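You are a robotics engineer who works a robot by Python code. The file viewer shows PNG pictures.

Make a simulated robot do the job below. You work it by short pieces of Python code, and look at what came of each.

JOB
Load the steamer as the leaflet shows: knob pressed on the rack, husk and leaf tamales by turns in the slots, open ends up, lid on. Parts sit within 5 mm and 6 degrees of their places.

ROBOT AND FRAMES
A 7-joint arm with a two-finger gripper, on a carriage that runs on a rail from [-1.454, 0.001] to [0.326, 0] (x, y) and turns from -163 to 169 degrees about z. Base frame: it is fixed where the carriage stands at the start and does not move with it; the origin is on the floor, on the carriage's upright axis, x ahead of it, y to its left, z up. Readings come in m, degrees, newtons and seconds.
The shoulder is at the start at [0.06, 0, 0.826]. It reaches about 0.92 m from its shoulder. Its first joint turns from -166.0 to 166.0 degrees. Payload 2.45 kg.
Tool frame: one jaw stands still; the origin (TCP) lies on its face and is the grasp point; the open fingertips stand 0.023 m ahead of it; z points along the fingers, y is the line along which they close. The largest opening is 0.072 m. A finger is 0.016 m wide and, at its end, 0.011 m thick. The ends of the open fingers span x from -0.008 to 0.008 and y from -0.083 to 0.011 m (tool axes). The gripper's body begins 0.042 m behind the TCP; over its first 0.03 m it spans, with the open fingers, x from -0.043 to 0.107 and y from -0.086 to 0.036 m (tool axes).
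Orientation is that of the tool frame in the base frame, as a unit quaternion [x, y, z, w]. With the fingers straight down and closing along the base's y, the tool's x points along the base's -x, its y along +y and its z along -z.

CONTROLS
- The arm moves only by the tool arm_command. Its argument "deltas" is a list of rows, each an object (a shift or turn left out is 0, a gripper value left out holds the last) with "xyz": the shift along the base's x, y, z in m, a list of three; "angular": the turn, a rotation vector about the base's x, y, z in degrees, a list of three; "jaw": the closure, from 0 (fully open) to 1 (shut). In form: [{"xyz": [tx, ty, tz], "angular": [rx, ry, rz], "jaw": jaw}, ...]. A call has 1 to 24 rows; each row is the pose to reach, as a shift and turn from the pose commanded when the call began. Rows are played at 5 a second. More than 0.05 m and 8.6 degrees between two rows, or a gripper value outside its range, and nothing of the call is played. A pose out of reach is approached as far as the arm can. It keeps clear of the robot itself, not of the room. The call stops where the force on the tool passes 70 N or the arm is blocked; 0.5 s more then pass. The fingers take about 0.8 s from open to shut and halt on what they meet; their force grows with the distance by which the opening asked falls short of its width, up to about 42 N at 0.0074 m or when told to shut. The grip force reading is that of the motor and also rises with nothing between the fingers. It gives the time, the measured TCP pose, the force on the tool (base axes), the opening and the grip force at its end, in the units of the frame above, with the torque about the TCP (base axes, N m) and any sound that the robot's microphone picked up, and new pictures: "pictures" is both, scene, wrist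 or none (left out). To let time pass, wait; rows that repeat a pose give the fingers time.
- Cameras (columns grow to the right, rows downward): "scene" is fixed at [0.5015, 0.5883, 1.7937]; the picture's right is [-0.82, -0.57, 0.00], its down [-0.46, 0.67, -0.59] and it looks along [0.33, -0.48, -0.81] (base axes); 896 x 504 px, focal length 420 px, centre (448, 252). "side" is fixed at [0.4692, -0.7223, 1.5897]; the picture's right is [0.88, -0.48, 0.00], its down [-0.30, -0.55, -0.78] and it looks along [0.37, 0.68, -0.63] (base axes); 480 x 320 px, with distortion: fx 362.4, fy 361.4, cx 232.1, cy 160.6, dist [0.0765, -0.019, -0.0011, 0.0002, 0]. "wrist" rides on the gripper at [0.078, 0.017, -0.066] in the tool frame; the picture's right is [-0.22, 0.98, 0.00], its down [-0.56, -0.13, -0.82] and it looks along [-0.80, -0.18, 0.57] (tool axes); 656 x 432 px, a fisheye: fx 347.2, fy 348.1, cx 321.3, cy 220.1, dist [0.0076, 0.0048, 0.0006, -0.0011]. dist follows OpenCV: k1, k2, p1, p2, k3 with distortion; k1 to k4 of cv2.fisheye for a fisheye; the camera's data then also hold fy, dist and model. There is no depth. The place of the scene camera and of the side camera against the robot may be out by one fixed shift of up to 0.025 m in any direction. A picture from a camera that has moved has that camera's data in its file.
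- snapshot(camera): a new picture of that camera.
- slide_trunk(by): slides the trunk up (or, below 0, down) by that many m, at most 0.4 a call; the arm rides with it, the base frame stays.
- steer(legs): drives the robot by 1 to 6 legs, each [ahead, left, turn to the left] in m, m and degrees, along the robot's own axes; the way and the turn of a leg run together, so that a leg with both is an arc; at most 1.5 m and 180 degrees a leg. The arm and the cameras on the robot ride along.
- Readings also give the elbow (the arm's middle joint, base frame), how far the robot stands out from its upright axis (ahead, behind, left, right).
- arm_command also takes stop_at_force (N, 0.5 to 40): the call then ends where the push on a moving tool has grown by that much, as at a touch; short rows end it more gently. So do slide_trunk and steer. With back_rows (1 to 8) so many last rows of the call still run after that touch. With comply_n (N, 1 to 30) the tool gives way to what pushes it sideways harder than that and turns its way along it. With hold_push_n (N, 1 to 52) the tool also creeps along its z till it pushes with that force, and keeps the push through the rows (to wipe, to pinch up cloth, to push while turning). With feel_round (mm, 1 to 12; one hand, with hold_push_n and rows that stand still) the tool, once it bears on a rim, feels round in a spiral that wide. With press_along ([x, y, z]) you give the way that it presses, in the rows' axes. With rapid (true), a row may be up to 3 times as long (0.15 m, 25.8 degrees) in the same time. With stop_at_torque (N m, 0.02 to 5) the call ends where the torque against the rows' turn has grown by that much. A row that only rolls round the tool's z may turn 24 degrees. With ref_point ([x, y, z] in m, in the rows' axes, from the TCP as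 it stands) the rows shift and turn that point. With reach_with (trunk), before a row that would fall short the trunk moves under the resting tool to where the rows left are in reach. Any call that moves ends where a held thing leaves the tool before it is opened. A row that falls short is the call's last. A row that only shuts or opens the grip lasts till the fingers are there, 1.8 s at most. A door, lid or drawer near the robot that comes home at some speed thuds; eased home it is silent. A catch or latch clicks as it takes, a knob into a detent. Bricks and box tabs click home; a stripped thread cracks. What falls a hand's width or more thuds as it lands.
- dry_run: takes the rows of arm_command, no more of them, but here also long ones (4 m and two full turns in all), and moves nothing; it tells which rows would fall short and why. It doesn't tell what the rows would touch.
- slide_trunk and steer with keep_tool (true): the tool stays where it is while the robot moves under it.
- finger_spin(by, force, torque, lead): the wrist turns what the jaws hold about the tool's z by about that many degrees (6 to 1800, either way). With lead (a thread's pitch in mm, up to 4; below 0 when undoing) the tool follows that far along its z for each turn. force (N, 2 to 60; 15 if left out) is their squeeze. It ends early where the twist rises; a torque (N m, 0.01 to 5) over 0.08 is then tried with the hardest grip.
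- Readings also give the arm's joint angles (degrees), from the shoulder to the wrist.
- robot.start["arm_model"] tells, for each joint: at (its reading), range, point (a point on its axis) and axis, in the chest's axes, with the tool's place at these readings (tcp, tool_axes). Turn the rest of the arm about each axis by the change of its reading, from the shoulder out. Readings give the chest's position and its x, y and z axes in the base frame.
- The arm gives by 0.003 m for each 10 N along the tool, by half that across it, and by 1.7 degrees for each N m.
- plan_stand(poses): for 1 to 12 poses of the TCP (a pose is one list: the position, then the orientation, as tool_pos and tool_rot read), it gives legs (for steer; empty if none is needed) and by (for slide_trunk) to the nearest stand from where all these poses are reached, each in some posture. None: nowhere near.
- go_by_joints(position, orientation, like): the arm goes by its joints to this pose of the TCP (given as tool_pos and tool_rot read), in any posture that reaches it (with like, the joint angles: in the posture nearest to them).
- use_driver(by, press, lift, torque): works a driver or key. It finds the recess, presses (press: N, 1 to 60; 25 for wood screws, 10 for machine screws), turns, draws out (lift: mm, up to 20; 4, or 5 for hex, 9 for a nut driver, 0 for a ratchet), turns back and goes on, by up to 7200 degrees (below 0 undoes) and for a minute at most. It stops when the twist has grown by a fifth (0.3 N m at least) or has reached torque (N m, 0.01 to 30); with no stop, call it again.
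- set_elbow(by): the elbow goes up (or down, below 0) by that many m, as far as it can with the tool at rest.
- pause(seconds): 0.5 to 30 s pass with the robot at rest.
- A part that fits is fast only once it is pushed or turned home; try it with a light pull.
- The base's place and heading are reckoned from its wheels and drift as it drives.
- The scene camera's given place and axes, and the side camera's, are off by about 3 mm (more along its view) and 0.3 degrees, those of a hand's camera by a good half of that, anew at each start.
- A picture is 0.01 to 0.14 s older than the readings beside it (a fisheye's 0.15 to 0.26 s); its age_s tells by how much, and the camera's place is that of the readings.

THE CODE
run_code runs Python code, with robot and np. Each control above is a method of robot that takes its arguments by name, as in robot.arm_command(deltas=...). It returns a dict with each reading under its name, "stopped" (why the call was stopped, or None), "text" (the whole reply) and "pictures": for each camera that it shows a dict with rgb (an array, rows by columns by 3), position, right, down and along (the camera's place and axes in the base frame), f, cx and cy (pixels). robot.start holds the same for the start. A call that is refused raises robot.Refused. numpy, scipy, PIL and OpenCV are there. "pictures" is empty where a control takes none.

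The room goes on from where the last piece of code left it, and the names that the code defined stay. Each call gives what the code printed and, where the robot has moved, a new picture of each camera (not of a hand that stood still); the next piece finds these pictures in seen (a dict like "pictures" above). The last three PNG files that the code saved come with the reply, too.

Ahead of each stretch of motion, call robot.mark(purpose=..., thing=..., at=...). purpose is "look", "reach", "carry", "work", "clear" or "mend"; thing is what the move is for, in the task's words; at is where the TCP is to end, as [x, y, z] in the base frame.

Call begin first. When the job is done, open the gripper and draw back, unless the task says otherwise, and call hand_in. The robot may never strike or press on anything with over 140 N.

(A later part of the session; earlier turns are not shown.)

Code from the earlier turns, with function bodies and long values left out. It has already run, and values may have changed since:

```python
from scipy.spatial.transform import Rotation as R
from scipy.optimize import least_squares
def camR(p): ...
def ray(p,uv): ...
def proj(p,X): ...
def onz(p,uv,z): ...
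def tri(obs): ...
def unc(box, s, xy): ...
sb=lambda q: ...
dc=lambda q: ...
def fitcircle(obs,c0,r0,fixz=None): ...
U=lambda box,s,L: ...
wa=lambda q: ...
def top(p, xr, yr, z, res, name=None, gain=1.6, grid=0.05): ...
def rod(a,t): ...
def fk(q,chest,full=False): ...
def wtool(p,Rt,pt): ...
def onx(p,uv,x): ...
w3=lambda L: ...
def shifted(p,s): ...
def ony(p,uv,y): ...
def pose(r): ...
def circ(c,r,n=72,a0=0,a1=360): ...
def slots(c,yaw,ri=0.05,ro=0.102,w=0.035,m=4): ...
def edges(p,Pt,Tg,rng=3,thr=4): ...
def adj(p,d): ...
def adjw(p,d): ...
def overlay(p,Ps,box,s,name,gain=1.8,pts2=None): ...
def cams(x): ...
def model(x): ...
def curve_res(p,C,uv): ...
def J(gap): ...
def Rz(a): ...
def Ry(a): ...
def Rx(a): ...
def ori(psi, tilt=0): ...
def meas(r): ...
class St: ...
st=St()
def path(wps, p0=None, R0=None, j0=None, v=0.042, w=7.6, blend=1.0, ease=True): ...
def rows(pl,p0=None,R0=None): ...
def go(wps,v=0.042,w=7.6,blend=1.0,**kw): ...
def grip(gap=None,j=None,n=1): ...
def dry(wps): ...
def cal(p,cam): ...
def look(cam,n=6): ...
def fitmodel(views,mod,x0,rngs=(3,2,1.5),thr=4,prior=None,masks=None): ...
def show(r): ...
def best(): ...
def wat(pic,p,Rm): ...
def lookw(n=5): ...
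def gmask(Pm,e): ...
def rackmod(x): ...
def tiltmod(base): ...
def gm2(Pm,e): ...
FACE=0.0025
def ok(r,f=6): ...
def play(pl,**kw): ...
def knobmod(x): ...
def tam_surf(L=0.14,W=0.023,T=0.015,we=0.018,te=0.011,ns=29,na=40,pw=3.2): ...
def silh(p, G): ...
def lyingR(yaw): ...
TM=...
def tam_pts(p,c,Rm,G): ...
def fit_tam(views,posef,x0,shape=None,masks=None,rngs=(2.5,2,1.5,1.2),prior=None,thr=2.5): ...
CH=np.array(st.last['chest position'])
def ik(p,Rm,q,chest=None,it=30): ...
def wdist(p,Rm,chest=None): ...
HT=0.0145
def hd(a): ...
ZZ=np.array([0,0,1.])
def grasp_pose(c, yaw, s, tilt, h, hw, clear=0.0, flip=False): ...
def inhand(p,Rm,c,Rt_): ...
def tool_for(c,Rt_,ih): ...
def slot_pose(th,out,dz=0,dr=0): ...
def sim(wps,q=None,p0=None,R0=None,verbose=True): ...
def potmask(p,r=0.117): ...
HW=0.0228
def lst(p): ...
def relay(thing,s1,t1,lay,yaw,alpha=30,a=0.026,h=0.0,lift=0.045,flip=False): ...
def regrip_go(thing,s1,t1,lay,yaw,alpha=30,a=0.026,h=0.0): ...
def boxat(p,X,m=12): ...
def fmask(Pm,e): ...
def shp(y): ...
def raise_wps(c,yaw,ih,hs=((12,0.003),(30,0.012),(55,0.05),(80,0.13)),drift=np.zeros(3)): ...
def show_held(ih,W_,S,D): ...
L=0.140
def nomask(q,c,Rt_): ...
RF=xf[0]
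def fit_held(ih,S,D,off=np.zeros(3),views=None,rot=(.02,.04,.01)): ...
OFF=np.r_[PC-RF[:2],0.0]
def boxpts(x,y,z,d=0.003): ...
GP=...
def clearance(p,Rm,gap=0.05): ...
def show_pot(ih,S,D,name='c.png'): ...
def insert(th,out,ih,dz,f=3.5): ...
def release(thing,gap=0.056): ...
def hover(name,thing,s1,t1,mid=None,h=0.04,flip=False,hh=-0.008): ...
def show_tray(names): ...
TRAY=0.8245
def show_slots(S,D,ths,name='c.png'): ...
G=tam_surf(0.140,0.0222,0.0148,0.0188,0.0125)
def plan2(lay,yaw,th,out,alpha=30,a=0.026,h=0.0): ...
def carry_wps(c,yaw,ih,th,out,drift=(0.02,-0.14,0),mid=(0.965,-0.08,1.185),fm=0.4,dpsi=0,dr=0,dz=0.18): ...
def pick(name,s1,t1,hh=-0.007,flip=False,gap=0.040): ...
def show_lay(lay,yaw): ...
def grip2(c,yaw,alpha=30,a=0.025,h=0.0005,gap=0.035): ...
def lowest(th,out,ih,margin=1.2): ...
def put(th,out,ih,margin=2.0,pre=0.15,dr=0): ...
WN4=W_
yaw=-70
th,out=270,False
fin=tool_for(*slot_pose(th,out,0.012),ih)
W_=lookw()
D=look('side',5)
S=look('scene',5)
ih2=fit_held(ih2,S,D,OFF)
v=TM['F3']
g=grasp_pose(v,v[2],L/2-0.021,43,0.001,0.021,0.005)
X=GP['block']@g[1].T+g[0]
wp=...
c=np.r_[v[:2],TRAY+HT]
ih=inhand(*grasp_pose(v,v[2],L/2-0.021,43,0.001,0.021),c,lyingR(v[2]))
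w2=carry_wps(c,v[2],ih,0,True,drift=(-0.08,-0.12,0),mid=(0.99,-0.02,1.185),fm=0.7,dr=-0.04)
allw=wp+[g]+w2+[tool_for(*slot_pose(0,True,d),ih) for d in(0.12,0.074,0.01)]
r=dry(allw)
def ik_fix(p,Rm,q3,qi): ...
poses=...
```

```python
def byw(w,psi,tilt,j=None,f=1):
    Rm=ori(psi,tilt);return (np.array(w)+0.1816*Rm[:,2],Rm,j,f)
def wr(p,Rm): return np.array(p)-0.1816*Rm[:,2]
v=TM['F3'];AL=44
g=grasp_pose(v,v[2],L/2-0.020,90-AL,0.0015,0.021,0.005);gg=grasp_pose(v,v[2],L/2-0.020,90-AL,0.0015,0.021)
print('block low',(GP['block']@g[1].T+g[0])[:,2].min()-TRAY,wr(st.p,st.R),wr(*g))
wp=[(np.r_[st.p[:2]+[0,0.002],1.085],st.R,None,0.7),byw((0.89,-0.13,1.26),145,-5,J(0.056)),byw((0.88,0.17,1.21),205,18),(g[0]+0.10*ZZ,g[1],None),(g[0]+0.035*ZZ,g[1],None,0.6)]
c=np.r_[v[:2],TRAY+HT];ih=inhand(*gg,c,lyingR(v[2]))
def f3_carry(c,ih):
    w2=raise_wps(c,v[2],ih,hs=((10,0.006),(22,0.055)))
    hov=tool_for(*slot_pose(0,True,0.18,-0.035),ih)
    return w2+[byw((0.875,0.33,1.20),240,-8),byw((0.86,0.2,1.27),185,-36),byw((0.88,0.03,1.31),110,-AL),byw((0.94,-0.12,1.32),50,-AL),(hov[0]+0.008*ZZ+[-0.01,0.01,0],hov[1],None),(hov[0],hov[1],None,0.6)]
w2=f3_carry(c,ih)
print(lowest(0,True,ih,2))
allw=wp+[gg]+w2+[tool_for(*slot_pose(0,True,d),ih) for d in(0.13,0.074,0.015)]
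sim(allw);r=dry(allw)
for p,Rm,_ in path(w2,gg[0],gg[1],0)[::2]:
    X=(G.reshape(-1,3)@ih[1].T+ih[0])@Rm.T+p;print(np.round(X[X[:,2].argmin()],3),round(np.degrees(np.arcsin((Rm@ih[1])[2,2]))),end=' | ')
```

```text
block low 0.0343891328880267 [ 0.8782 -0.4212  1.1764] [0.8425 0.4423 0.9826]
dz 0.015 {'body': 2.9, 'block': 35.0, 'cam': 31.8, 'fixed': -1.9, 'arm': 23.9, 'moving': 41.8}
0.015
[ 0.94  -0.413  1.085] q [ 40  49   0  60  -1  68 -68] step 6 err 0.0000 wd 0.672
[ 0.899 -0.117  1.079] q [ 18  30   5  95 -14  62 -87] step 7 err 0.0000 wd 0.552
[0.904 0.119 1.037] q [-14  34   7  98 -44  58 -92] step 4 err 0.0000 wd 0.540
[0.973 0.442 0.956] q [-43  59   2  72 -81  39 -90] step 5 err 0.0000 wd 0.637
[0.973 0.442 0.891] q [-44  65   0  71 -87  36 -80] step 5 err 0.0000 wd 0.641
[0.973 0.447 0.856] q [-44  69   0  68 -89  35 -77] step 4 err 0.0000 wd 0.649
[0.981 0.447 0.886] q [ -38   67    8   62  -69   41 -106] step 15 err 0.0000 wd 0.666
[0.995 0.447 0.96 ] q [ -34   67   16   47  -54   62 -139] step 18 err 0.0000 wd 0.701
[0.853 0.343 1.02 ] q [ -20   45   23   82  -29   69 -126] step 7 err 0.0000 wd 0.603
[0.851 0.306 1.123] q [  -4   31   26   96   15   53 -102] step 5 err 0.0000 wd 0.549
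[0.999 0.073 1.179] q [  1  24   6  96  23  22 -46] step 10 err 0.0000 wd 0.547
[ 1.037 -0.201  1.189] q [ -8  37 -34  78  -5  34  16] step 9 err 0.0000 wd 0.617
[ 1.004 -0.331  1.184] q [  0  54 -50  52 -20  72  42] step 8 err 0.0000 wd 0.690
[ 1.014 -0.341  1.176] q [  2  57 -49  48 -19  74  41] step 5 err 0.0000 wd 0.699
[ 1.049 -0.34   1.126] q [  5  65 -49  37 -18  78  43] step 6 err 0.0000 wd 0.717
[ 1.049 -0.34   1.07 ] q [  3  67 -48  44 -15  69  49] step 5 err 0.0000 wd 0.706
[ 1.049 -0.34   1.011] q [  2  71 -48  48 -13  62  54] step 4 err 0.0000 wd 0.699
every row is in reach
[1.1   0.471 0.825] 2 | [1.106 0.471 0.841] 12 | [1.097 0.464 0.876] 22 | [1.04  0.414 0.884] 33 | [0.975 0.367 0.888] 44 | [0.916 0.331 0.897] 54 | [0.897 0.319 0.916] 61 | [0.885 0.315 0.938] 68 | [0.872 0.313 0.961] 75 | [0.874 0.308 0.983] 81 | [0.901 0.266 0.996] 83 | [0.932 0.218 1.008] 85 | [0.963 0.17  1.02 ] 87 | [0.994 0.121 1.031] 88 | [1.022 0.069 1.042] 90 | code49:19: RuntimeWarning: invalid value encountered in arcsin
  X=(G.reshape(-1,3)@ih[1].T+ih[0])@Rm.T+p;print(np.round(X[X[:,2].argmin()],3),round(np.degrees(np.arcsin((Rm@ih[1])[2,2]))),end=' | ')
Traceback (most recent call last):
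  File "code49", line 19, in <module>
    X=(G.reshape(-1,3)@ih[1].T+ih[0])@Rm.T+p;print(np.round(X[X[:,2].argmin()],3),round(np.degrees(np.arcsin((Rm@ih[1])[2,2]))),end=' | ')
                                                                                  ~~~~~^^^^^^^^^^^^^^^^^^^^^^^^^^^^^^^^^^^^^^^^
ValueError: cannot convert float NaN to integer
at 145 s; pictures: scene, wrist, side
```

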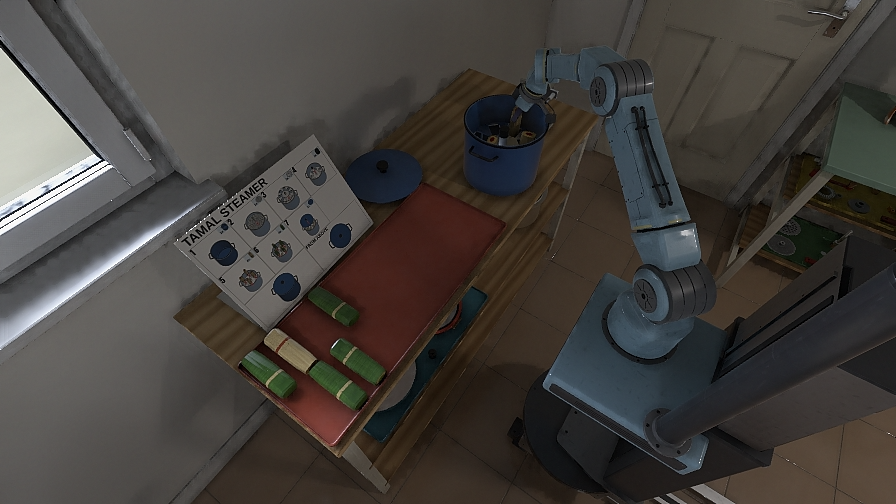

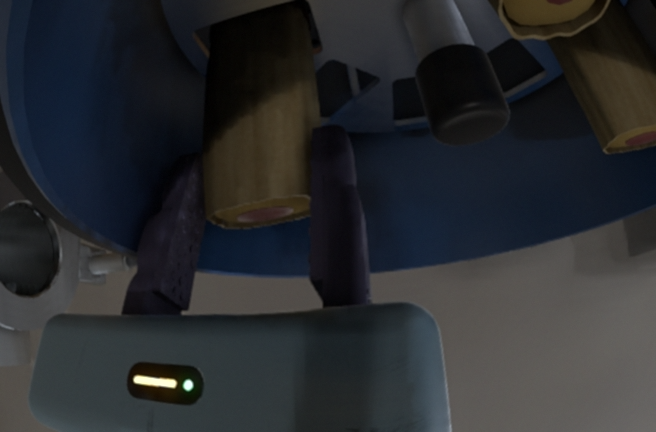

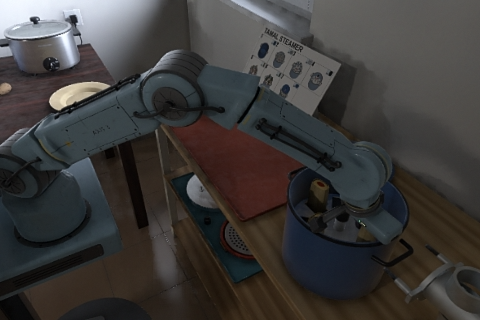

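```python
def release(thing,gap=0.056):
    robot.mark(purpose="clear",thing=thing,at=lst(np.r_[st.p[:2],1.09]))
    return play([(st.p,st.R,J(0.0465)),(st.p,st.R,J(0.0465)),(st.p,st.R,J(gap))])
release("husk tamale",0.0465)
robot.mark(purpose="reach",thing="husk tamale",at=lst(gg[0]));go(wp,w=8.2)
W_=show_tray(['F3','F1','N2','N3','F4']);D=look('side',5);S=look('scene',5);show_slots(S,D,[90,180,270])
```

```text
t 145.5 stop None pos [ 0.9405 -0.4127  1.005 ] err mm [ 0.5  1.9 -0.7] rot err [ 0.11 -0.01 -0.3 ] F [-1.9, 6.5, 1.0] [-0.95, 4.3, -0.56] T [-0.11, -0.01, -0.16] gap 0.0448 0.1 q [40.4, 53.1, 0.4, 65.8, 3.8, 56.7, -67.8] chest 1.0854
t 152.5 stop None pos [0.9732 0.4429 0.8907] err mm [ 0.1  0.5 -0.7] rot err [-0.02  0.19 -0.34] F [-0.1, 0.2, 0.6]  T [-0.01, -0.01, -0.01] gap 0.0565 0.0 q [-44.2, 65.3, -0.6, 70.3, -85.0, 35.5, -80.9] chest 1.0869
at 153 s; pictures: scene, wrist, side, a.png, c.png
```

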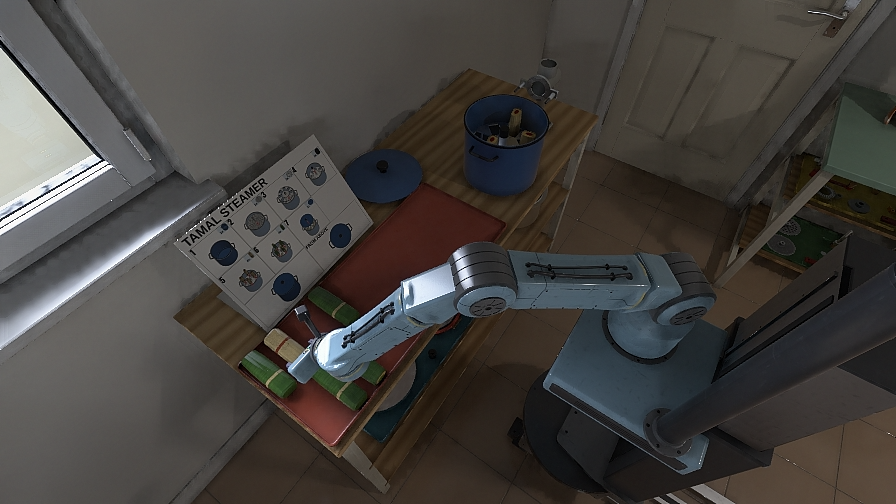

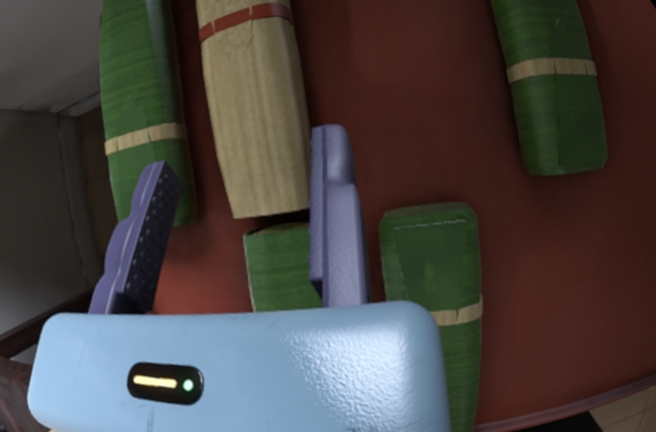

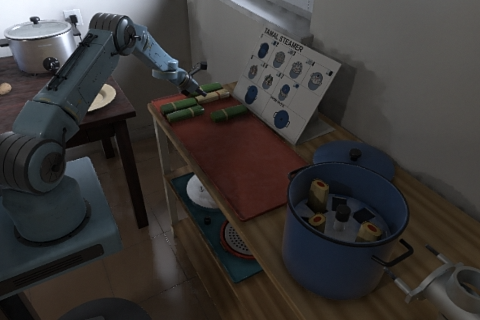

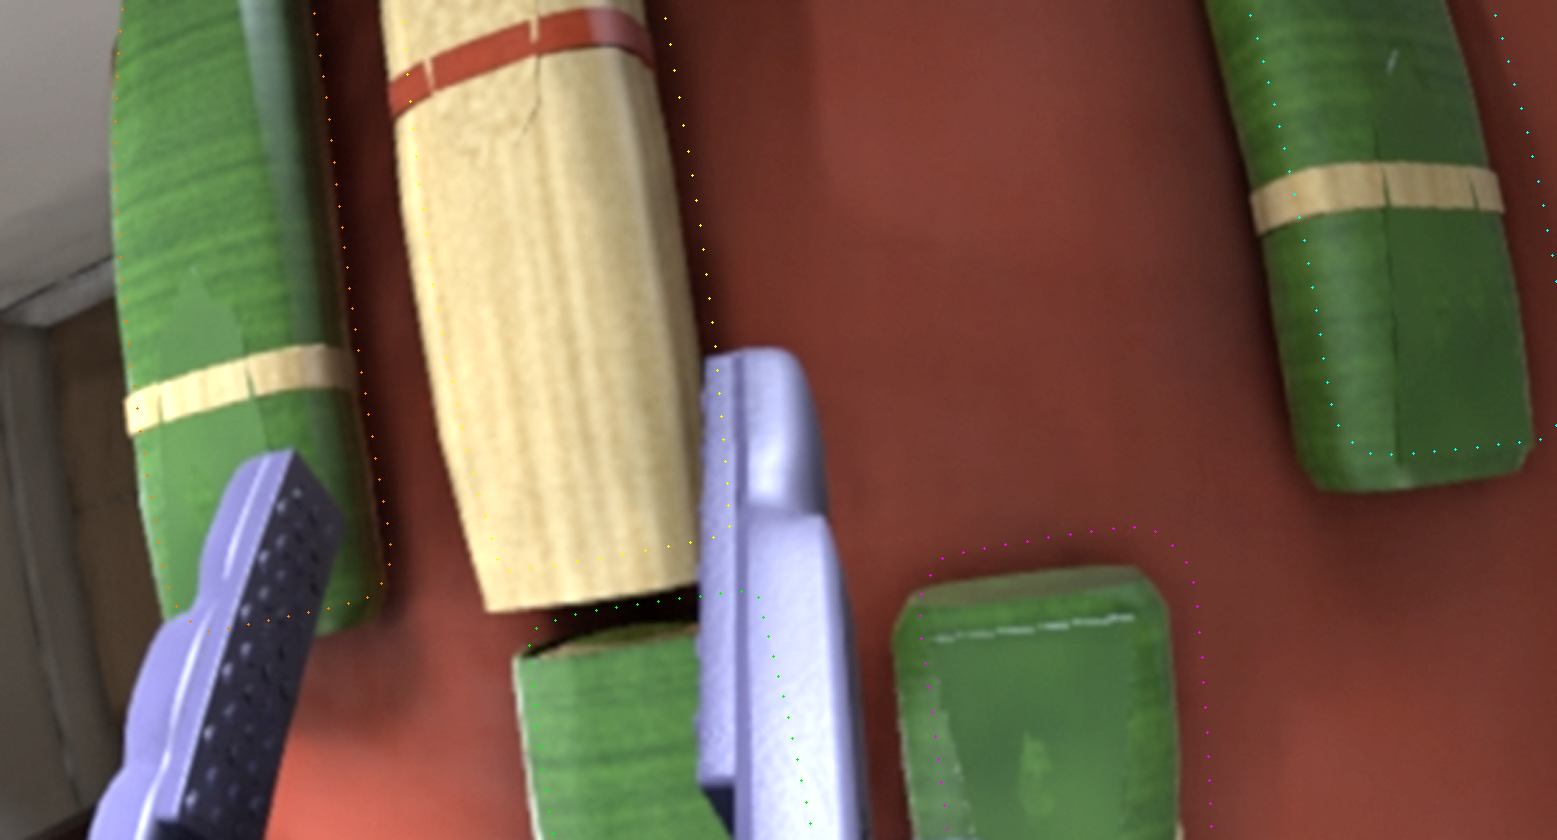

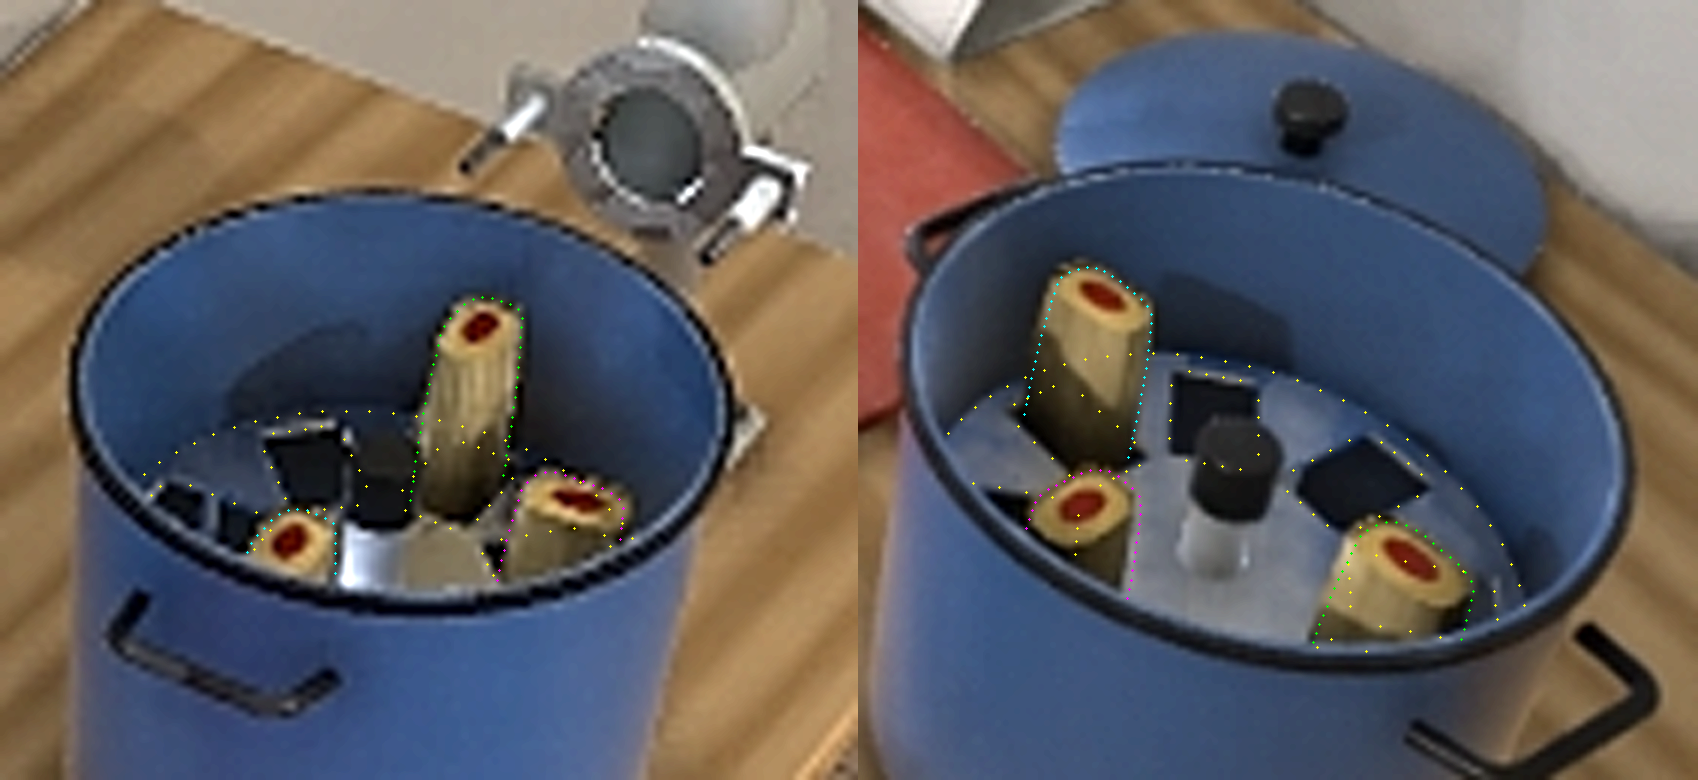

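```python
def fit_group(W_,names,own=None,rngs=(14,8,5,3)):
    x=np.zeros(6)
    def meshes(y):
        return [G@lyingR(TM[k][2]+(np.degrees(y[5]) if k==own else 0)).T+np.r_[TM[k][:2],TRAY+HT]+y[:3]+(np.r_[y[3:5],0] if k==own else 0) for k in names]
    for rg in rngs:
        E=[]
        for X in meshes(x):
            i,j,f=silh(W_,X);Xf=X.reshape(-1,3);Pm=Xf[i]+(Xf[j]-Xf[i])*f[:,None];e,n,k=edges(W_,Pm,Xf[j]-Xf[i],rg,2.5)
            k&=~(((e[:,0]>303)&(e[:,0]<378)&(e[:,1]>118))|((e[:,0]>85)&(e[:,0]<190)&(e[:,1]>155))|(e[:,1]>295));E.append((i,j,f,e,n,k))
        def res(y):
            o=[]
            for X,(i,j,f,e,n,k) in zip(meshes(y),E):
                Xf=X.reshape(-1,3);o.append((((proj(W_,Xf[i]+(Xf[j]-Xf[i])*f[:,None])-e)*n).sum(1))[k])
            return np.concatenate(o+[y[3:]/[0.0007,0.0007,0.008]])
        s=least_squares(res,x,x_scale=0.01,loss='soft_l1');x=s.x
    print('group',np.round(x[:5]*1000,1),np.degrees(x[5]),np.median(np.abs(s.fun)))
    overlay(W_,[tam_pts(W_,np.zeros(3),np.eye(3),X)[0] for X in meshes(x)],(60,0,616,300),2.2,'a.png',1.8);return x
xg=fit_group(W_,['F3','F1','N2','F4'],'F3');WF3=W_
print(fit_group(WN4,['N4','N3'],None,rngs=(8,5,3)));xg=fit_group(W_,['F3','F1','N2','F4'],'F3')
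```

```text
group [-5.9  5.9 -5.2 -0.8 -0.3] -0.3280670085044743 0.750022985704336
group [-0.8  0.4 -4.1  0.   0. ] 0.0 1.1574292516948934
[-0.0008  0.0004 -0.0041  0.      0.      0.    ]
group [-5.9  5.9 -5.2 -0.8 -0.3] -0.3280670085044743 0.750022985704336
at 153 s; pictures: a.png
```

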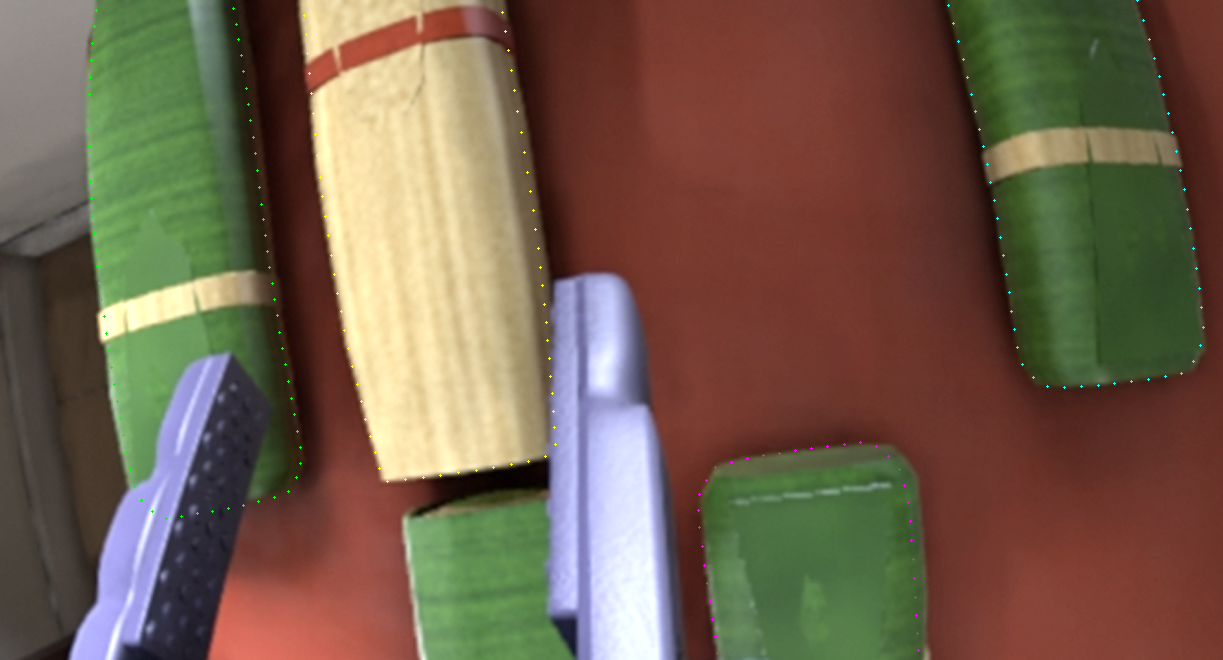

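```python
v=[TM['F3'][0]+xg[0]+xg[3],TM['F3'][1]+xg[1]+xg[4],TM['F3'][2]-0.3];DZ=-0.003
ga=grasp_pose(v,v[2],L/2-0.021,90-AL,0.001+DZ,0.021,0.004);gg=grasp_pose(v,v[2],L/2-0.021,90-AL,0.001+DZ,0.021,0.0005)
ok(go([(ga[0]+0.018*ZZ,ga[1],None,0.3),(gg[0],gg[1],J(0.051),0.22)],blend=0.4))
r=grip(0.035);assert 0.038<r['finger_gap']<0.046
c=np.r_[v[:2],TRAY+HT-0.0045];ih=inhand(*best(),c,lyingR(v[2]));ih[0][1]=-(r['finger_gap']/2+FACE);c=st.p+st.R@ih[0]
th,out=0,True
hov=tool_for(*slot_pose(0,True,0.185,-0.03),ih)
wp=raise_wps(c,v[2],ih,hs=((10,0.006),(22,0.068)))+[byw((0.875,0.33,1.225),240,-8),byw((0.86,0.2,1.28),185,-36),byw((0.88,0.03,1.315),110,-AL),byw((0.94,-0.12,1.325),50,-AL),(hov[0]+0.008*ZZ+[-0.005,0.012,0],hov[1],None),(hov[0],hov[1],None,0.6)]
fin=tool_for(*slot_pose(th,out,0.015),ih);r=dry(wp+[tool_for(*slot_pose(th,out,0.13),ih),fin]);assert 'every row' in r['text']
robot.mark(purpose="carry",thing="husk tamale",at=lst(fin[0]));go(wp,w=8.2)
W_=lookw();D=look('side',5);S=look('scene',5)
ih2=fit_held(ih,S,D,OFF);ih2=fit_held(ih2,S,D,OFF);show_held(ih2,W_,shifted(S,OFF),shifted(D,OFF));lowest(th,out,ih2,2)
```

```text
t 153.8 stop None pos [0.9664 0.4532 0.8523] err mm [-0.8  0.4 -0.7] rot err [-0.12  0.25  0.01] F [1.0, 0.4, 0.7]  T [-0.03, 0.01, 0.01] gap 0.0512 0.0 q [-45.8, 69.7, -1.6, 67.7, -86.1, 35.2, -77.6] chest 1.0869
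t 154.6 stop None pos [0.9665 0.4535 0.8531] err mm [-0.5  0.6  0.3] rot err [0.02 0.23 0.05] F [0.7, 0.4, 0.1] [-0.11, -0.13, -0.24] T [0.04, 0.0, 0.01] gap 0.0411 32.5 q [-45.8, 69.6, -1.6, 67.7, -86.1, 35.1, -77.5] chest 1.0869
would fall short: row 6, 7, 8, 9, 10 (row 6: joint 7 at its end (1 is at the shoulder); short by 0.139 m and 157.0 degrees; another posture of the arm reaches the last pose; with reach_with the robot looks for a place from which the rows are in reach)
Traceback (most recent call last):
  File "code52", line 10, in <module>
    fin=tool_for(*slot_pose(th,out,0.015),ih);r=dry(wp+[tool_for(*slot_pose(th,out,0.13),ih),fin]);assert 'every row' in r['text']
                                                                                                          ^^^^^^^^^^^^^^^^^^^^^^^^
AssertionError
at 155 s; pictures: scene, wrist, side
```

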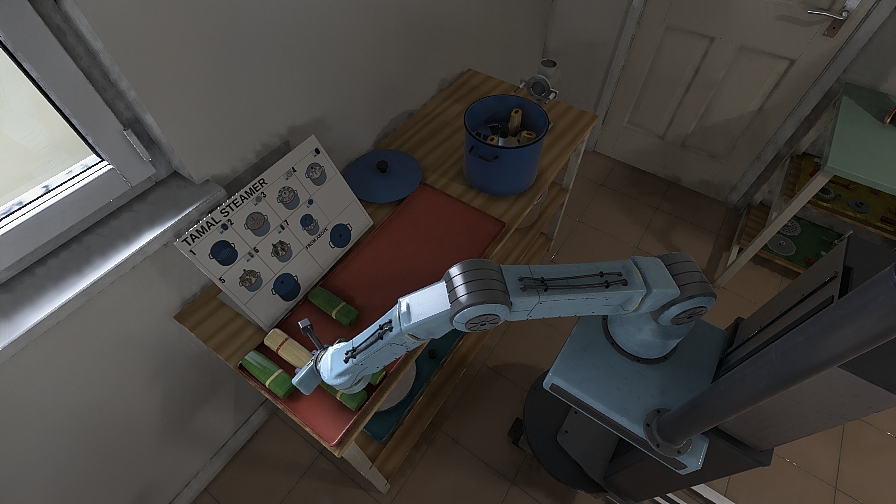

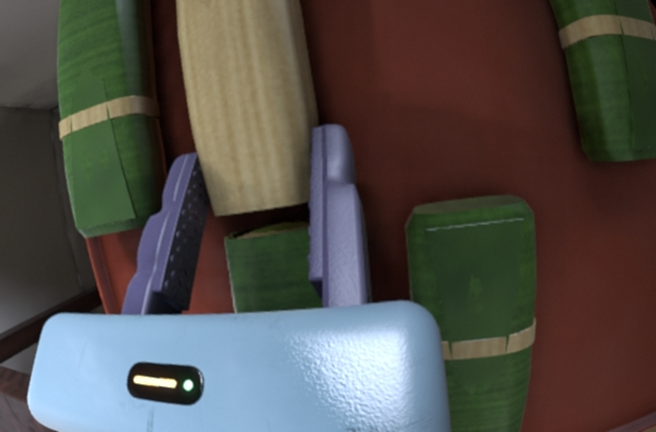

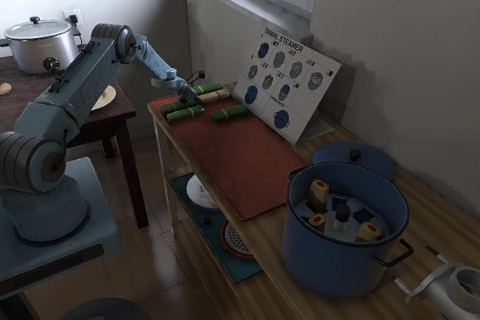

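```python
def rows(pl,p0=None,R0=None):
    p0=st.p if p0 is None else p0;R0=st.R if R0 is None else R0;o=[];pv=np.zeros(3)
    for p,Rm,j in pl:
        a=R.from_matrix(Rm@R0.T).as_rotvec(degrees=True);n=np.linalg.norm(a)
        if n>1:
            b=a*(n-360)/n
            if np.linalg.norm(b-pv)<np.linalg.norm(a-pv): a=b
        pv=a;o.append({'xyz':[float(x) for x in p-p0],'angular':[float(x) for x in a],'jaw':float(np.clip(j,0,1))})
    return o
r=dry(wp+[tool_for(*slot_pose(th,out,0.13),ih),fin]);assert 'every row' in r['text']
pl=path(wp,w=8.2);print(len(pl))
n=len(pl);sz=int(np.ceil(n/np.ceil(n/24)))
assert all(np.linalg.norm(rows(pl[i:i+sz],*(pl[i-1][:2] if i else (None,None)))[-1]['angular'])<178 for i in range(0,n,sz))
robot.mark(purpose="carry",thing="husk tamale",at=lst(fin[0]));play(pl)
W_=lookw();D=look('side',5);S=look('scene',5)
ih2=fit_held(ih,S,D,OFF);ih2=fit_held(ih2,S,D,OFF);show_held(ih2,W_,shifted(S,OFF),shifted(D,OFF));lowest(th,out,ih2,2)
```

```text
every row is in reach
42
t 163.9 stop None pos [ 1.0196 -0.341   1.1803] err mm [ 0.8 -1.4  0.1] rot err [ 0.01 -0.18  0.19] F [-0.5, 0.0, -1.5]  T [0.02, -0.03, 0.02] gap 0.0406 32.3 q [-0.5, 61.6, -64.8, 45.4, -3.6, 77.0, 33.1] chest 1.0872
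fit [ 1.8  0.1 -2.9] own axes [ 0.1 -1.8 -2.9] [ 0.1 -1. ] 0.35 [19, 48] bottom [ 0.999  -0.3578  1.0411] pred [ 0.9974 -0.3599  1.044 ]
fit [ 1.5  1.2 -0.7] own axes [ 1.1 -1.5 -0.7] [0.5 0.4] 0.3 [19, 47] bottom [ 0.9996 -0.3574  1.0404] pred [ 0.999  -0.3578  1.0411]
dz 0.012 {'body': 2.6, 'block': 35.1, 'cam': 29.1, 'fixed': 1.7, 'arm': 21.0, 'moving': 44.3}
at 164 s; pictures: scene, wrist, side, a.png, b.png
```

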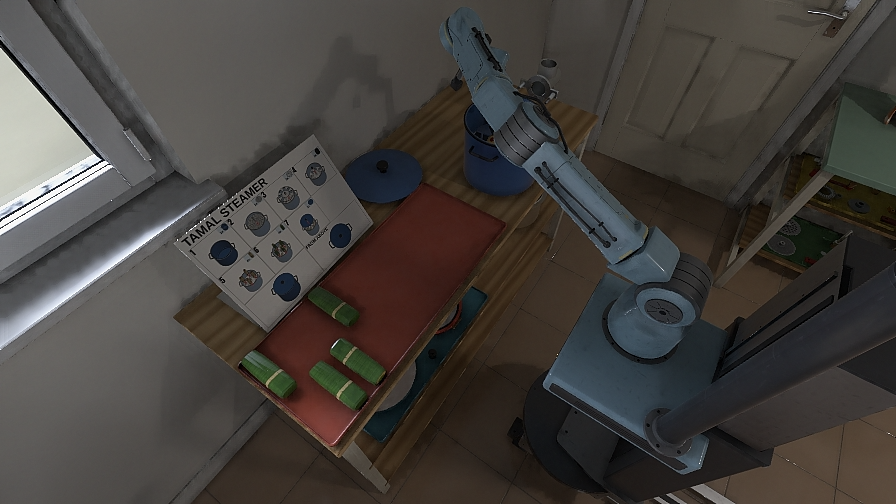

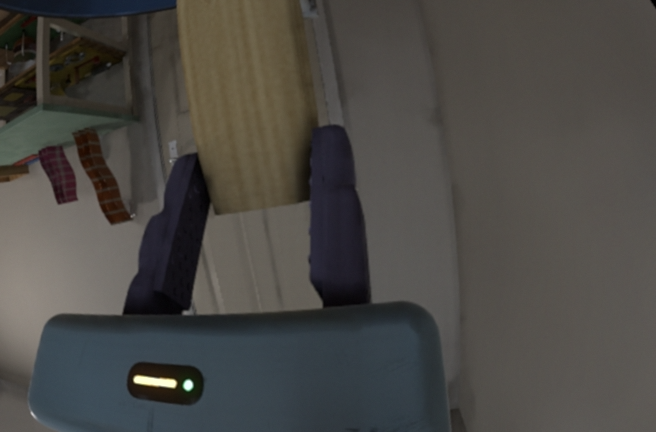

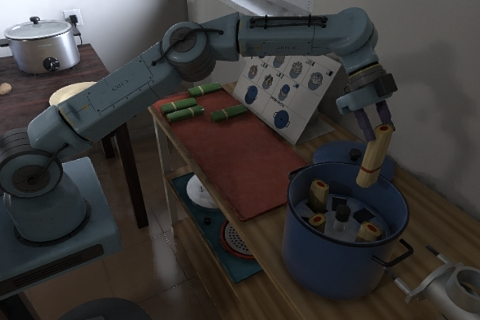

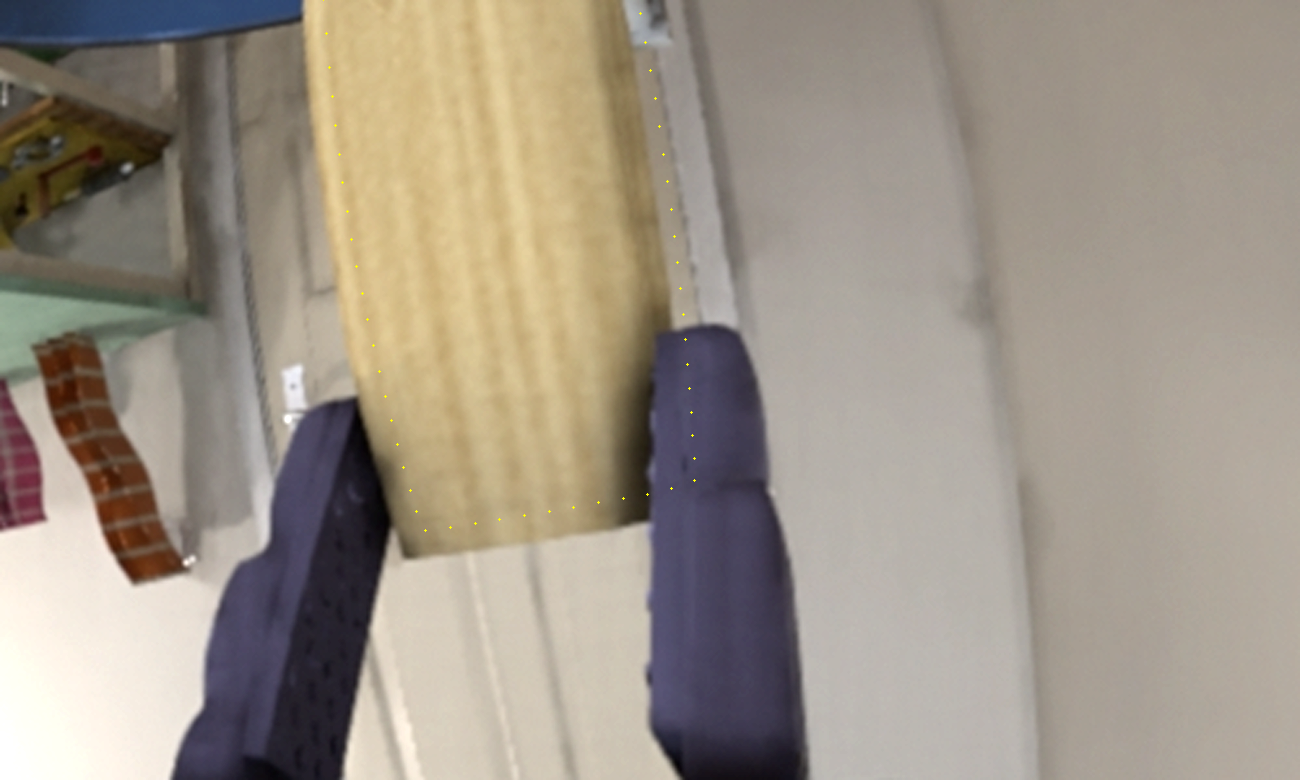

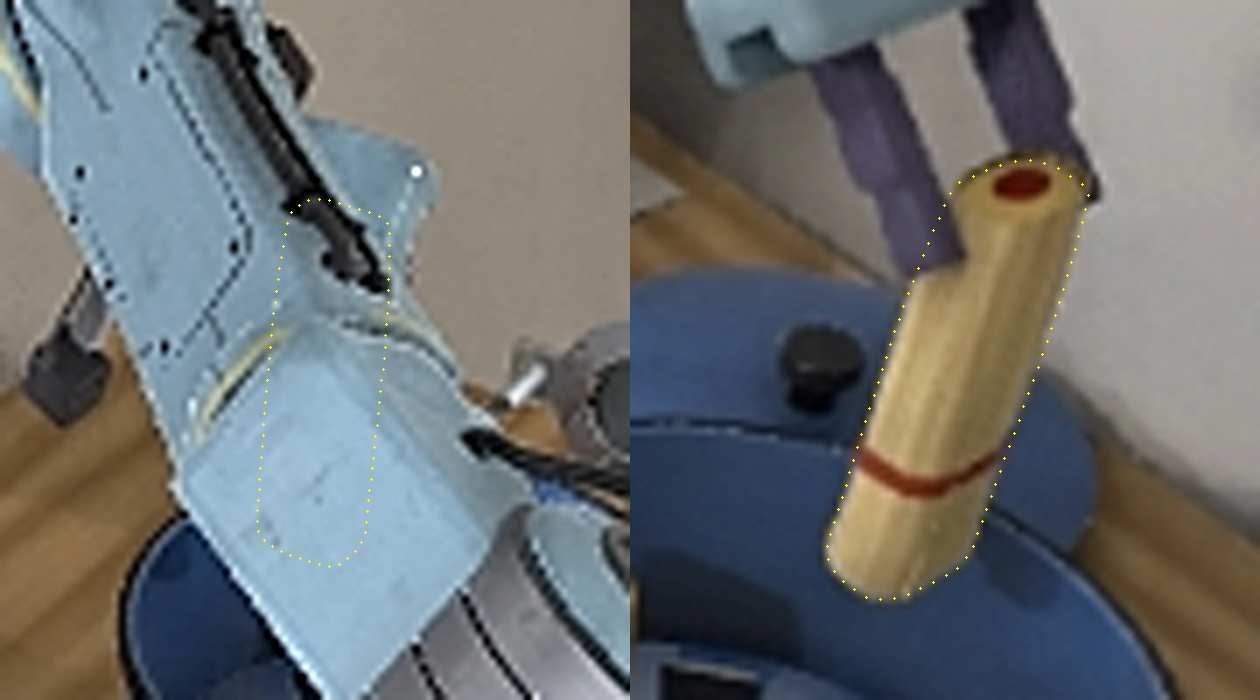

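```python
POTR=np.array([0.9455,-0.357])
def clearance(p,Rm,gap=0.05):
    o={};g=dict(GP);g['moving']=boxpts((-.008,.008),(-gap-.012,-gap),(-.042,.023))
    for k,X in g.items():
        X=X@Rm.T+p;r_=np.hypot(X[:,0]-POTR[0],X[:,1]-POTR[1]);o[k]=round(float((np.hypot(r_-0.1225,np.maximum(X[:,2]-1.02,0))-0.004).min())*1000,1)
    return o
ih2=fit_held(ih,S,D,OFF,views=[D])
for dz in(0.012,0.015,0.018,0.021):
    for dr in(0,-0.001): print(dz,dr,clearance(*tool_for(*slot_pose(0,True,dz,dr),ih2),0.042))
```

```text
fit [ 1.3 -0.2 -2.2] own axes [-0.2 -1.3 -2.2] [ 0.1 -0.9] 0.33 [48] bottom [ 0.9985 -0.3582  1.0418] pred [ 0.9974 -0.3599  1.044 ]
0.012 0 {'body': 0.6, 'block': 33.2, 'cam': 30.9, 'fixed': -2.2, 'arm': 22.3, 'moving': 41.4}
0.012 -0.001 {'body': 0.7, 'block': 33.2, 'cam': 30.3, 'fixed': -1.3, 'arm': 21.6, 'moving': 42.1}
0.015 0 {'body': 3.6, 'block': 36.2, 'cam': 30.9, 'fixed': -1.2, 'arm': 23.5, 'moving': 42.3}
0.015 -0.001 {'body': 3.7, 'block': 36.2, 'cam': 30.3, 'fixed': -0.3, 'arm': 22.9, 'moving': 43.0}
0.018 0 {'body': 6.6, 'block': 39.2, 'cam': 30.9, 'fixed': -0.4, 'arm': 24.9, 'moving': 43.4}
0.018 -0.001 {'body': 6.6, 'block': 39.2, 'cam': 30.3, 'fixed': 0.5, 'arm': 24.2, 'moving': 44.1}
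0.021 0 {'body': 9.6, 'block': 42.2, 'cam': 30.9, 'fixed': 0.3, 'arm': 26.1, 'moving': 44.7}
0.021 -0.001 {'body': 9.6, 'block': 42.2, 'cam': 30.3, 'fixed': 1.2, 'arm': 25.4, 'moving': 45.4}
at 164 s; pictures: none, as the robot has not moved
```

```python
def put(th,out,ih,dz=None,margin=2.0,pre=0.15,dr=0,drpre=0,tol=0.004):
    dz=dz or lowest(th,out,ih,margin)
    a=tool_for(*slot_pose(th,out,pre,drpre),ih);b=tool_for(*slot_pose(th,out,0.074,dr/2),ih);f=tool_for(*slot_pose(th,out,dz,dr),ih)
    print(clearance(*f,0.042));assert 'every row' in dry([a,b,f])['text']
    ok(go([(a[0],a[1],None,0.6),(b[0],b[1],None,0.6)],blend=0.6))
    pm,Rm=meas(st.last);assert np.linalg.norm(pm-st.p)<0.003
    n=int(np.ceil((b[0][2]-f[0][2])/0.005))
    r=play([(b[0]+(f[0]-b[0])*i/n,f[1],st.jaw) for i in range(1,n+1)],stop_at_force=3.5)
    assert st.p[2]-f[0][2]<tol,'stopped high'
    return r
r=put(0,True,ih2,dz=0.016,pre=0.14,dr=-0.0012,drpre=-0.003,tol=0.008)
```

```text
{'body': 4.6, 'block': 37.2, 'cam': 30.1, 'fixed': 0.2, 'arm': 23.2, 'moving': 43.5}
every row is in reach
t 165.4 stop None pos [ 1.0474 -0.3382  1.0711] err mm [ 0.5 -0.1  0. ] rot err [ 0.24 -0.1   0.35] F [0.3, -0.5, -1.5]  T [-0.01, -0.01, 0.02] gap 0.0406 32.6 q [-1.3, 71.1, -65.0, 46.7, 2.8, 68.5, 41.1] chest 1.0867
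t 168.3 stop stopped in row 12: the force on the tool changed by as much as was asked; the commanded pose now lies on the row's line, as far along as the tool got pos [ 1.0458 -0.3394  1.0212] err mm [-0.5 -1.3  0. ] rot err [ 0.31 -0.02  0.28] F [-0.1, 0.1, -1.2]  T [0.02, -0.04, 0.0] gap 0.0406 33.0 q [-2.2, 74.1, -63.7, 50.2, 4.9, 62.7, 44.8] chest 1.086
Traceback (most recent call last):
  File "code55", line 12, in <module>
    r=put(0,True,ih2,dz=0.016,pre=0.14,dr=-0.0012,drpre=-0.003,tol=0.008)
  File "code55", line 10, in put
    assert st.p[2]-f[0][2]<tol,'stopped high'
           ^^^^^^^^^^^^^^^^^^^
AssertionError: stopped high
at 168 s; pictures: scene, wrist, side
```

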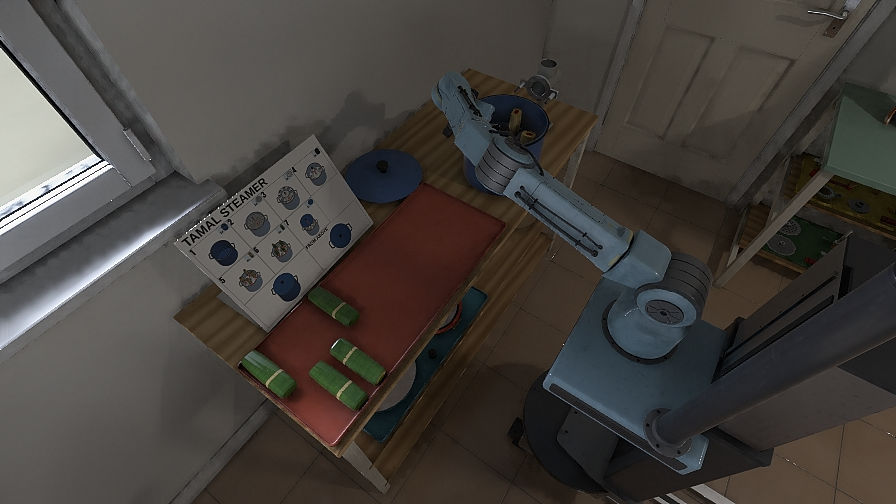

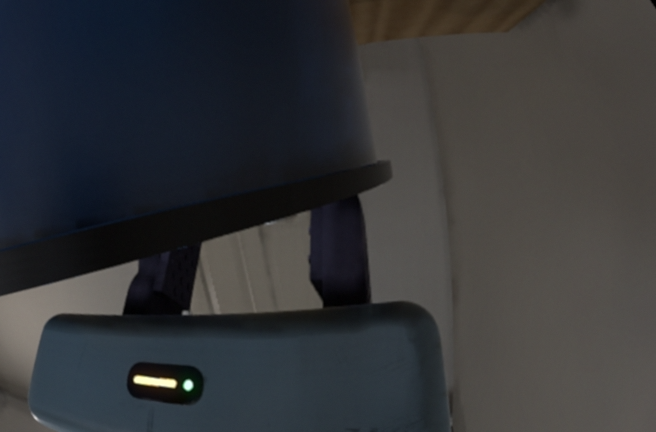

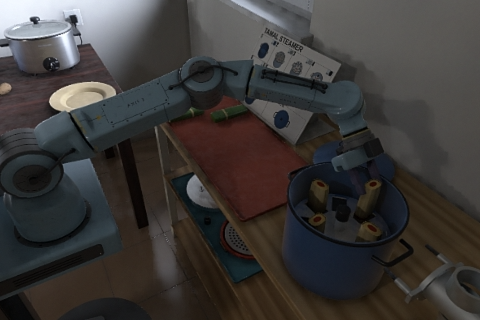

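```python
W_=lookw();D=look('side',8);S=look('scene',3)
p,Rm=best();q2=shifted(D,OFF)
overlay(q2,[rackmod(RF)[0]+OFF,tam_pts(q2,p+Rm@ih2[0],Rm@ih2[1],G)[0]],(325,140,415,240),11,'a.png',3)
overlay(W_,[circ(np.r_[POTR,1.023],0.1185,360)[0],circ(np.r_[POTR,1.02],0.1265,360)[0]],(200,80,450,300),5,'b.png',3)
print(clearance(p,Rm,0.041))
```

```text
{'body': 12.9, 'block': 45.4, 'cam': 29.1, 'fixed': 2.7, 'arm': 25.9, 'moving': 47.4}
at 168 s; pictures: a.png, b.png
```

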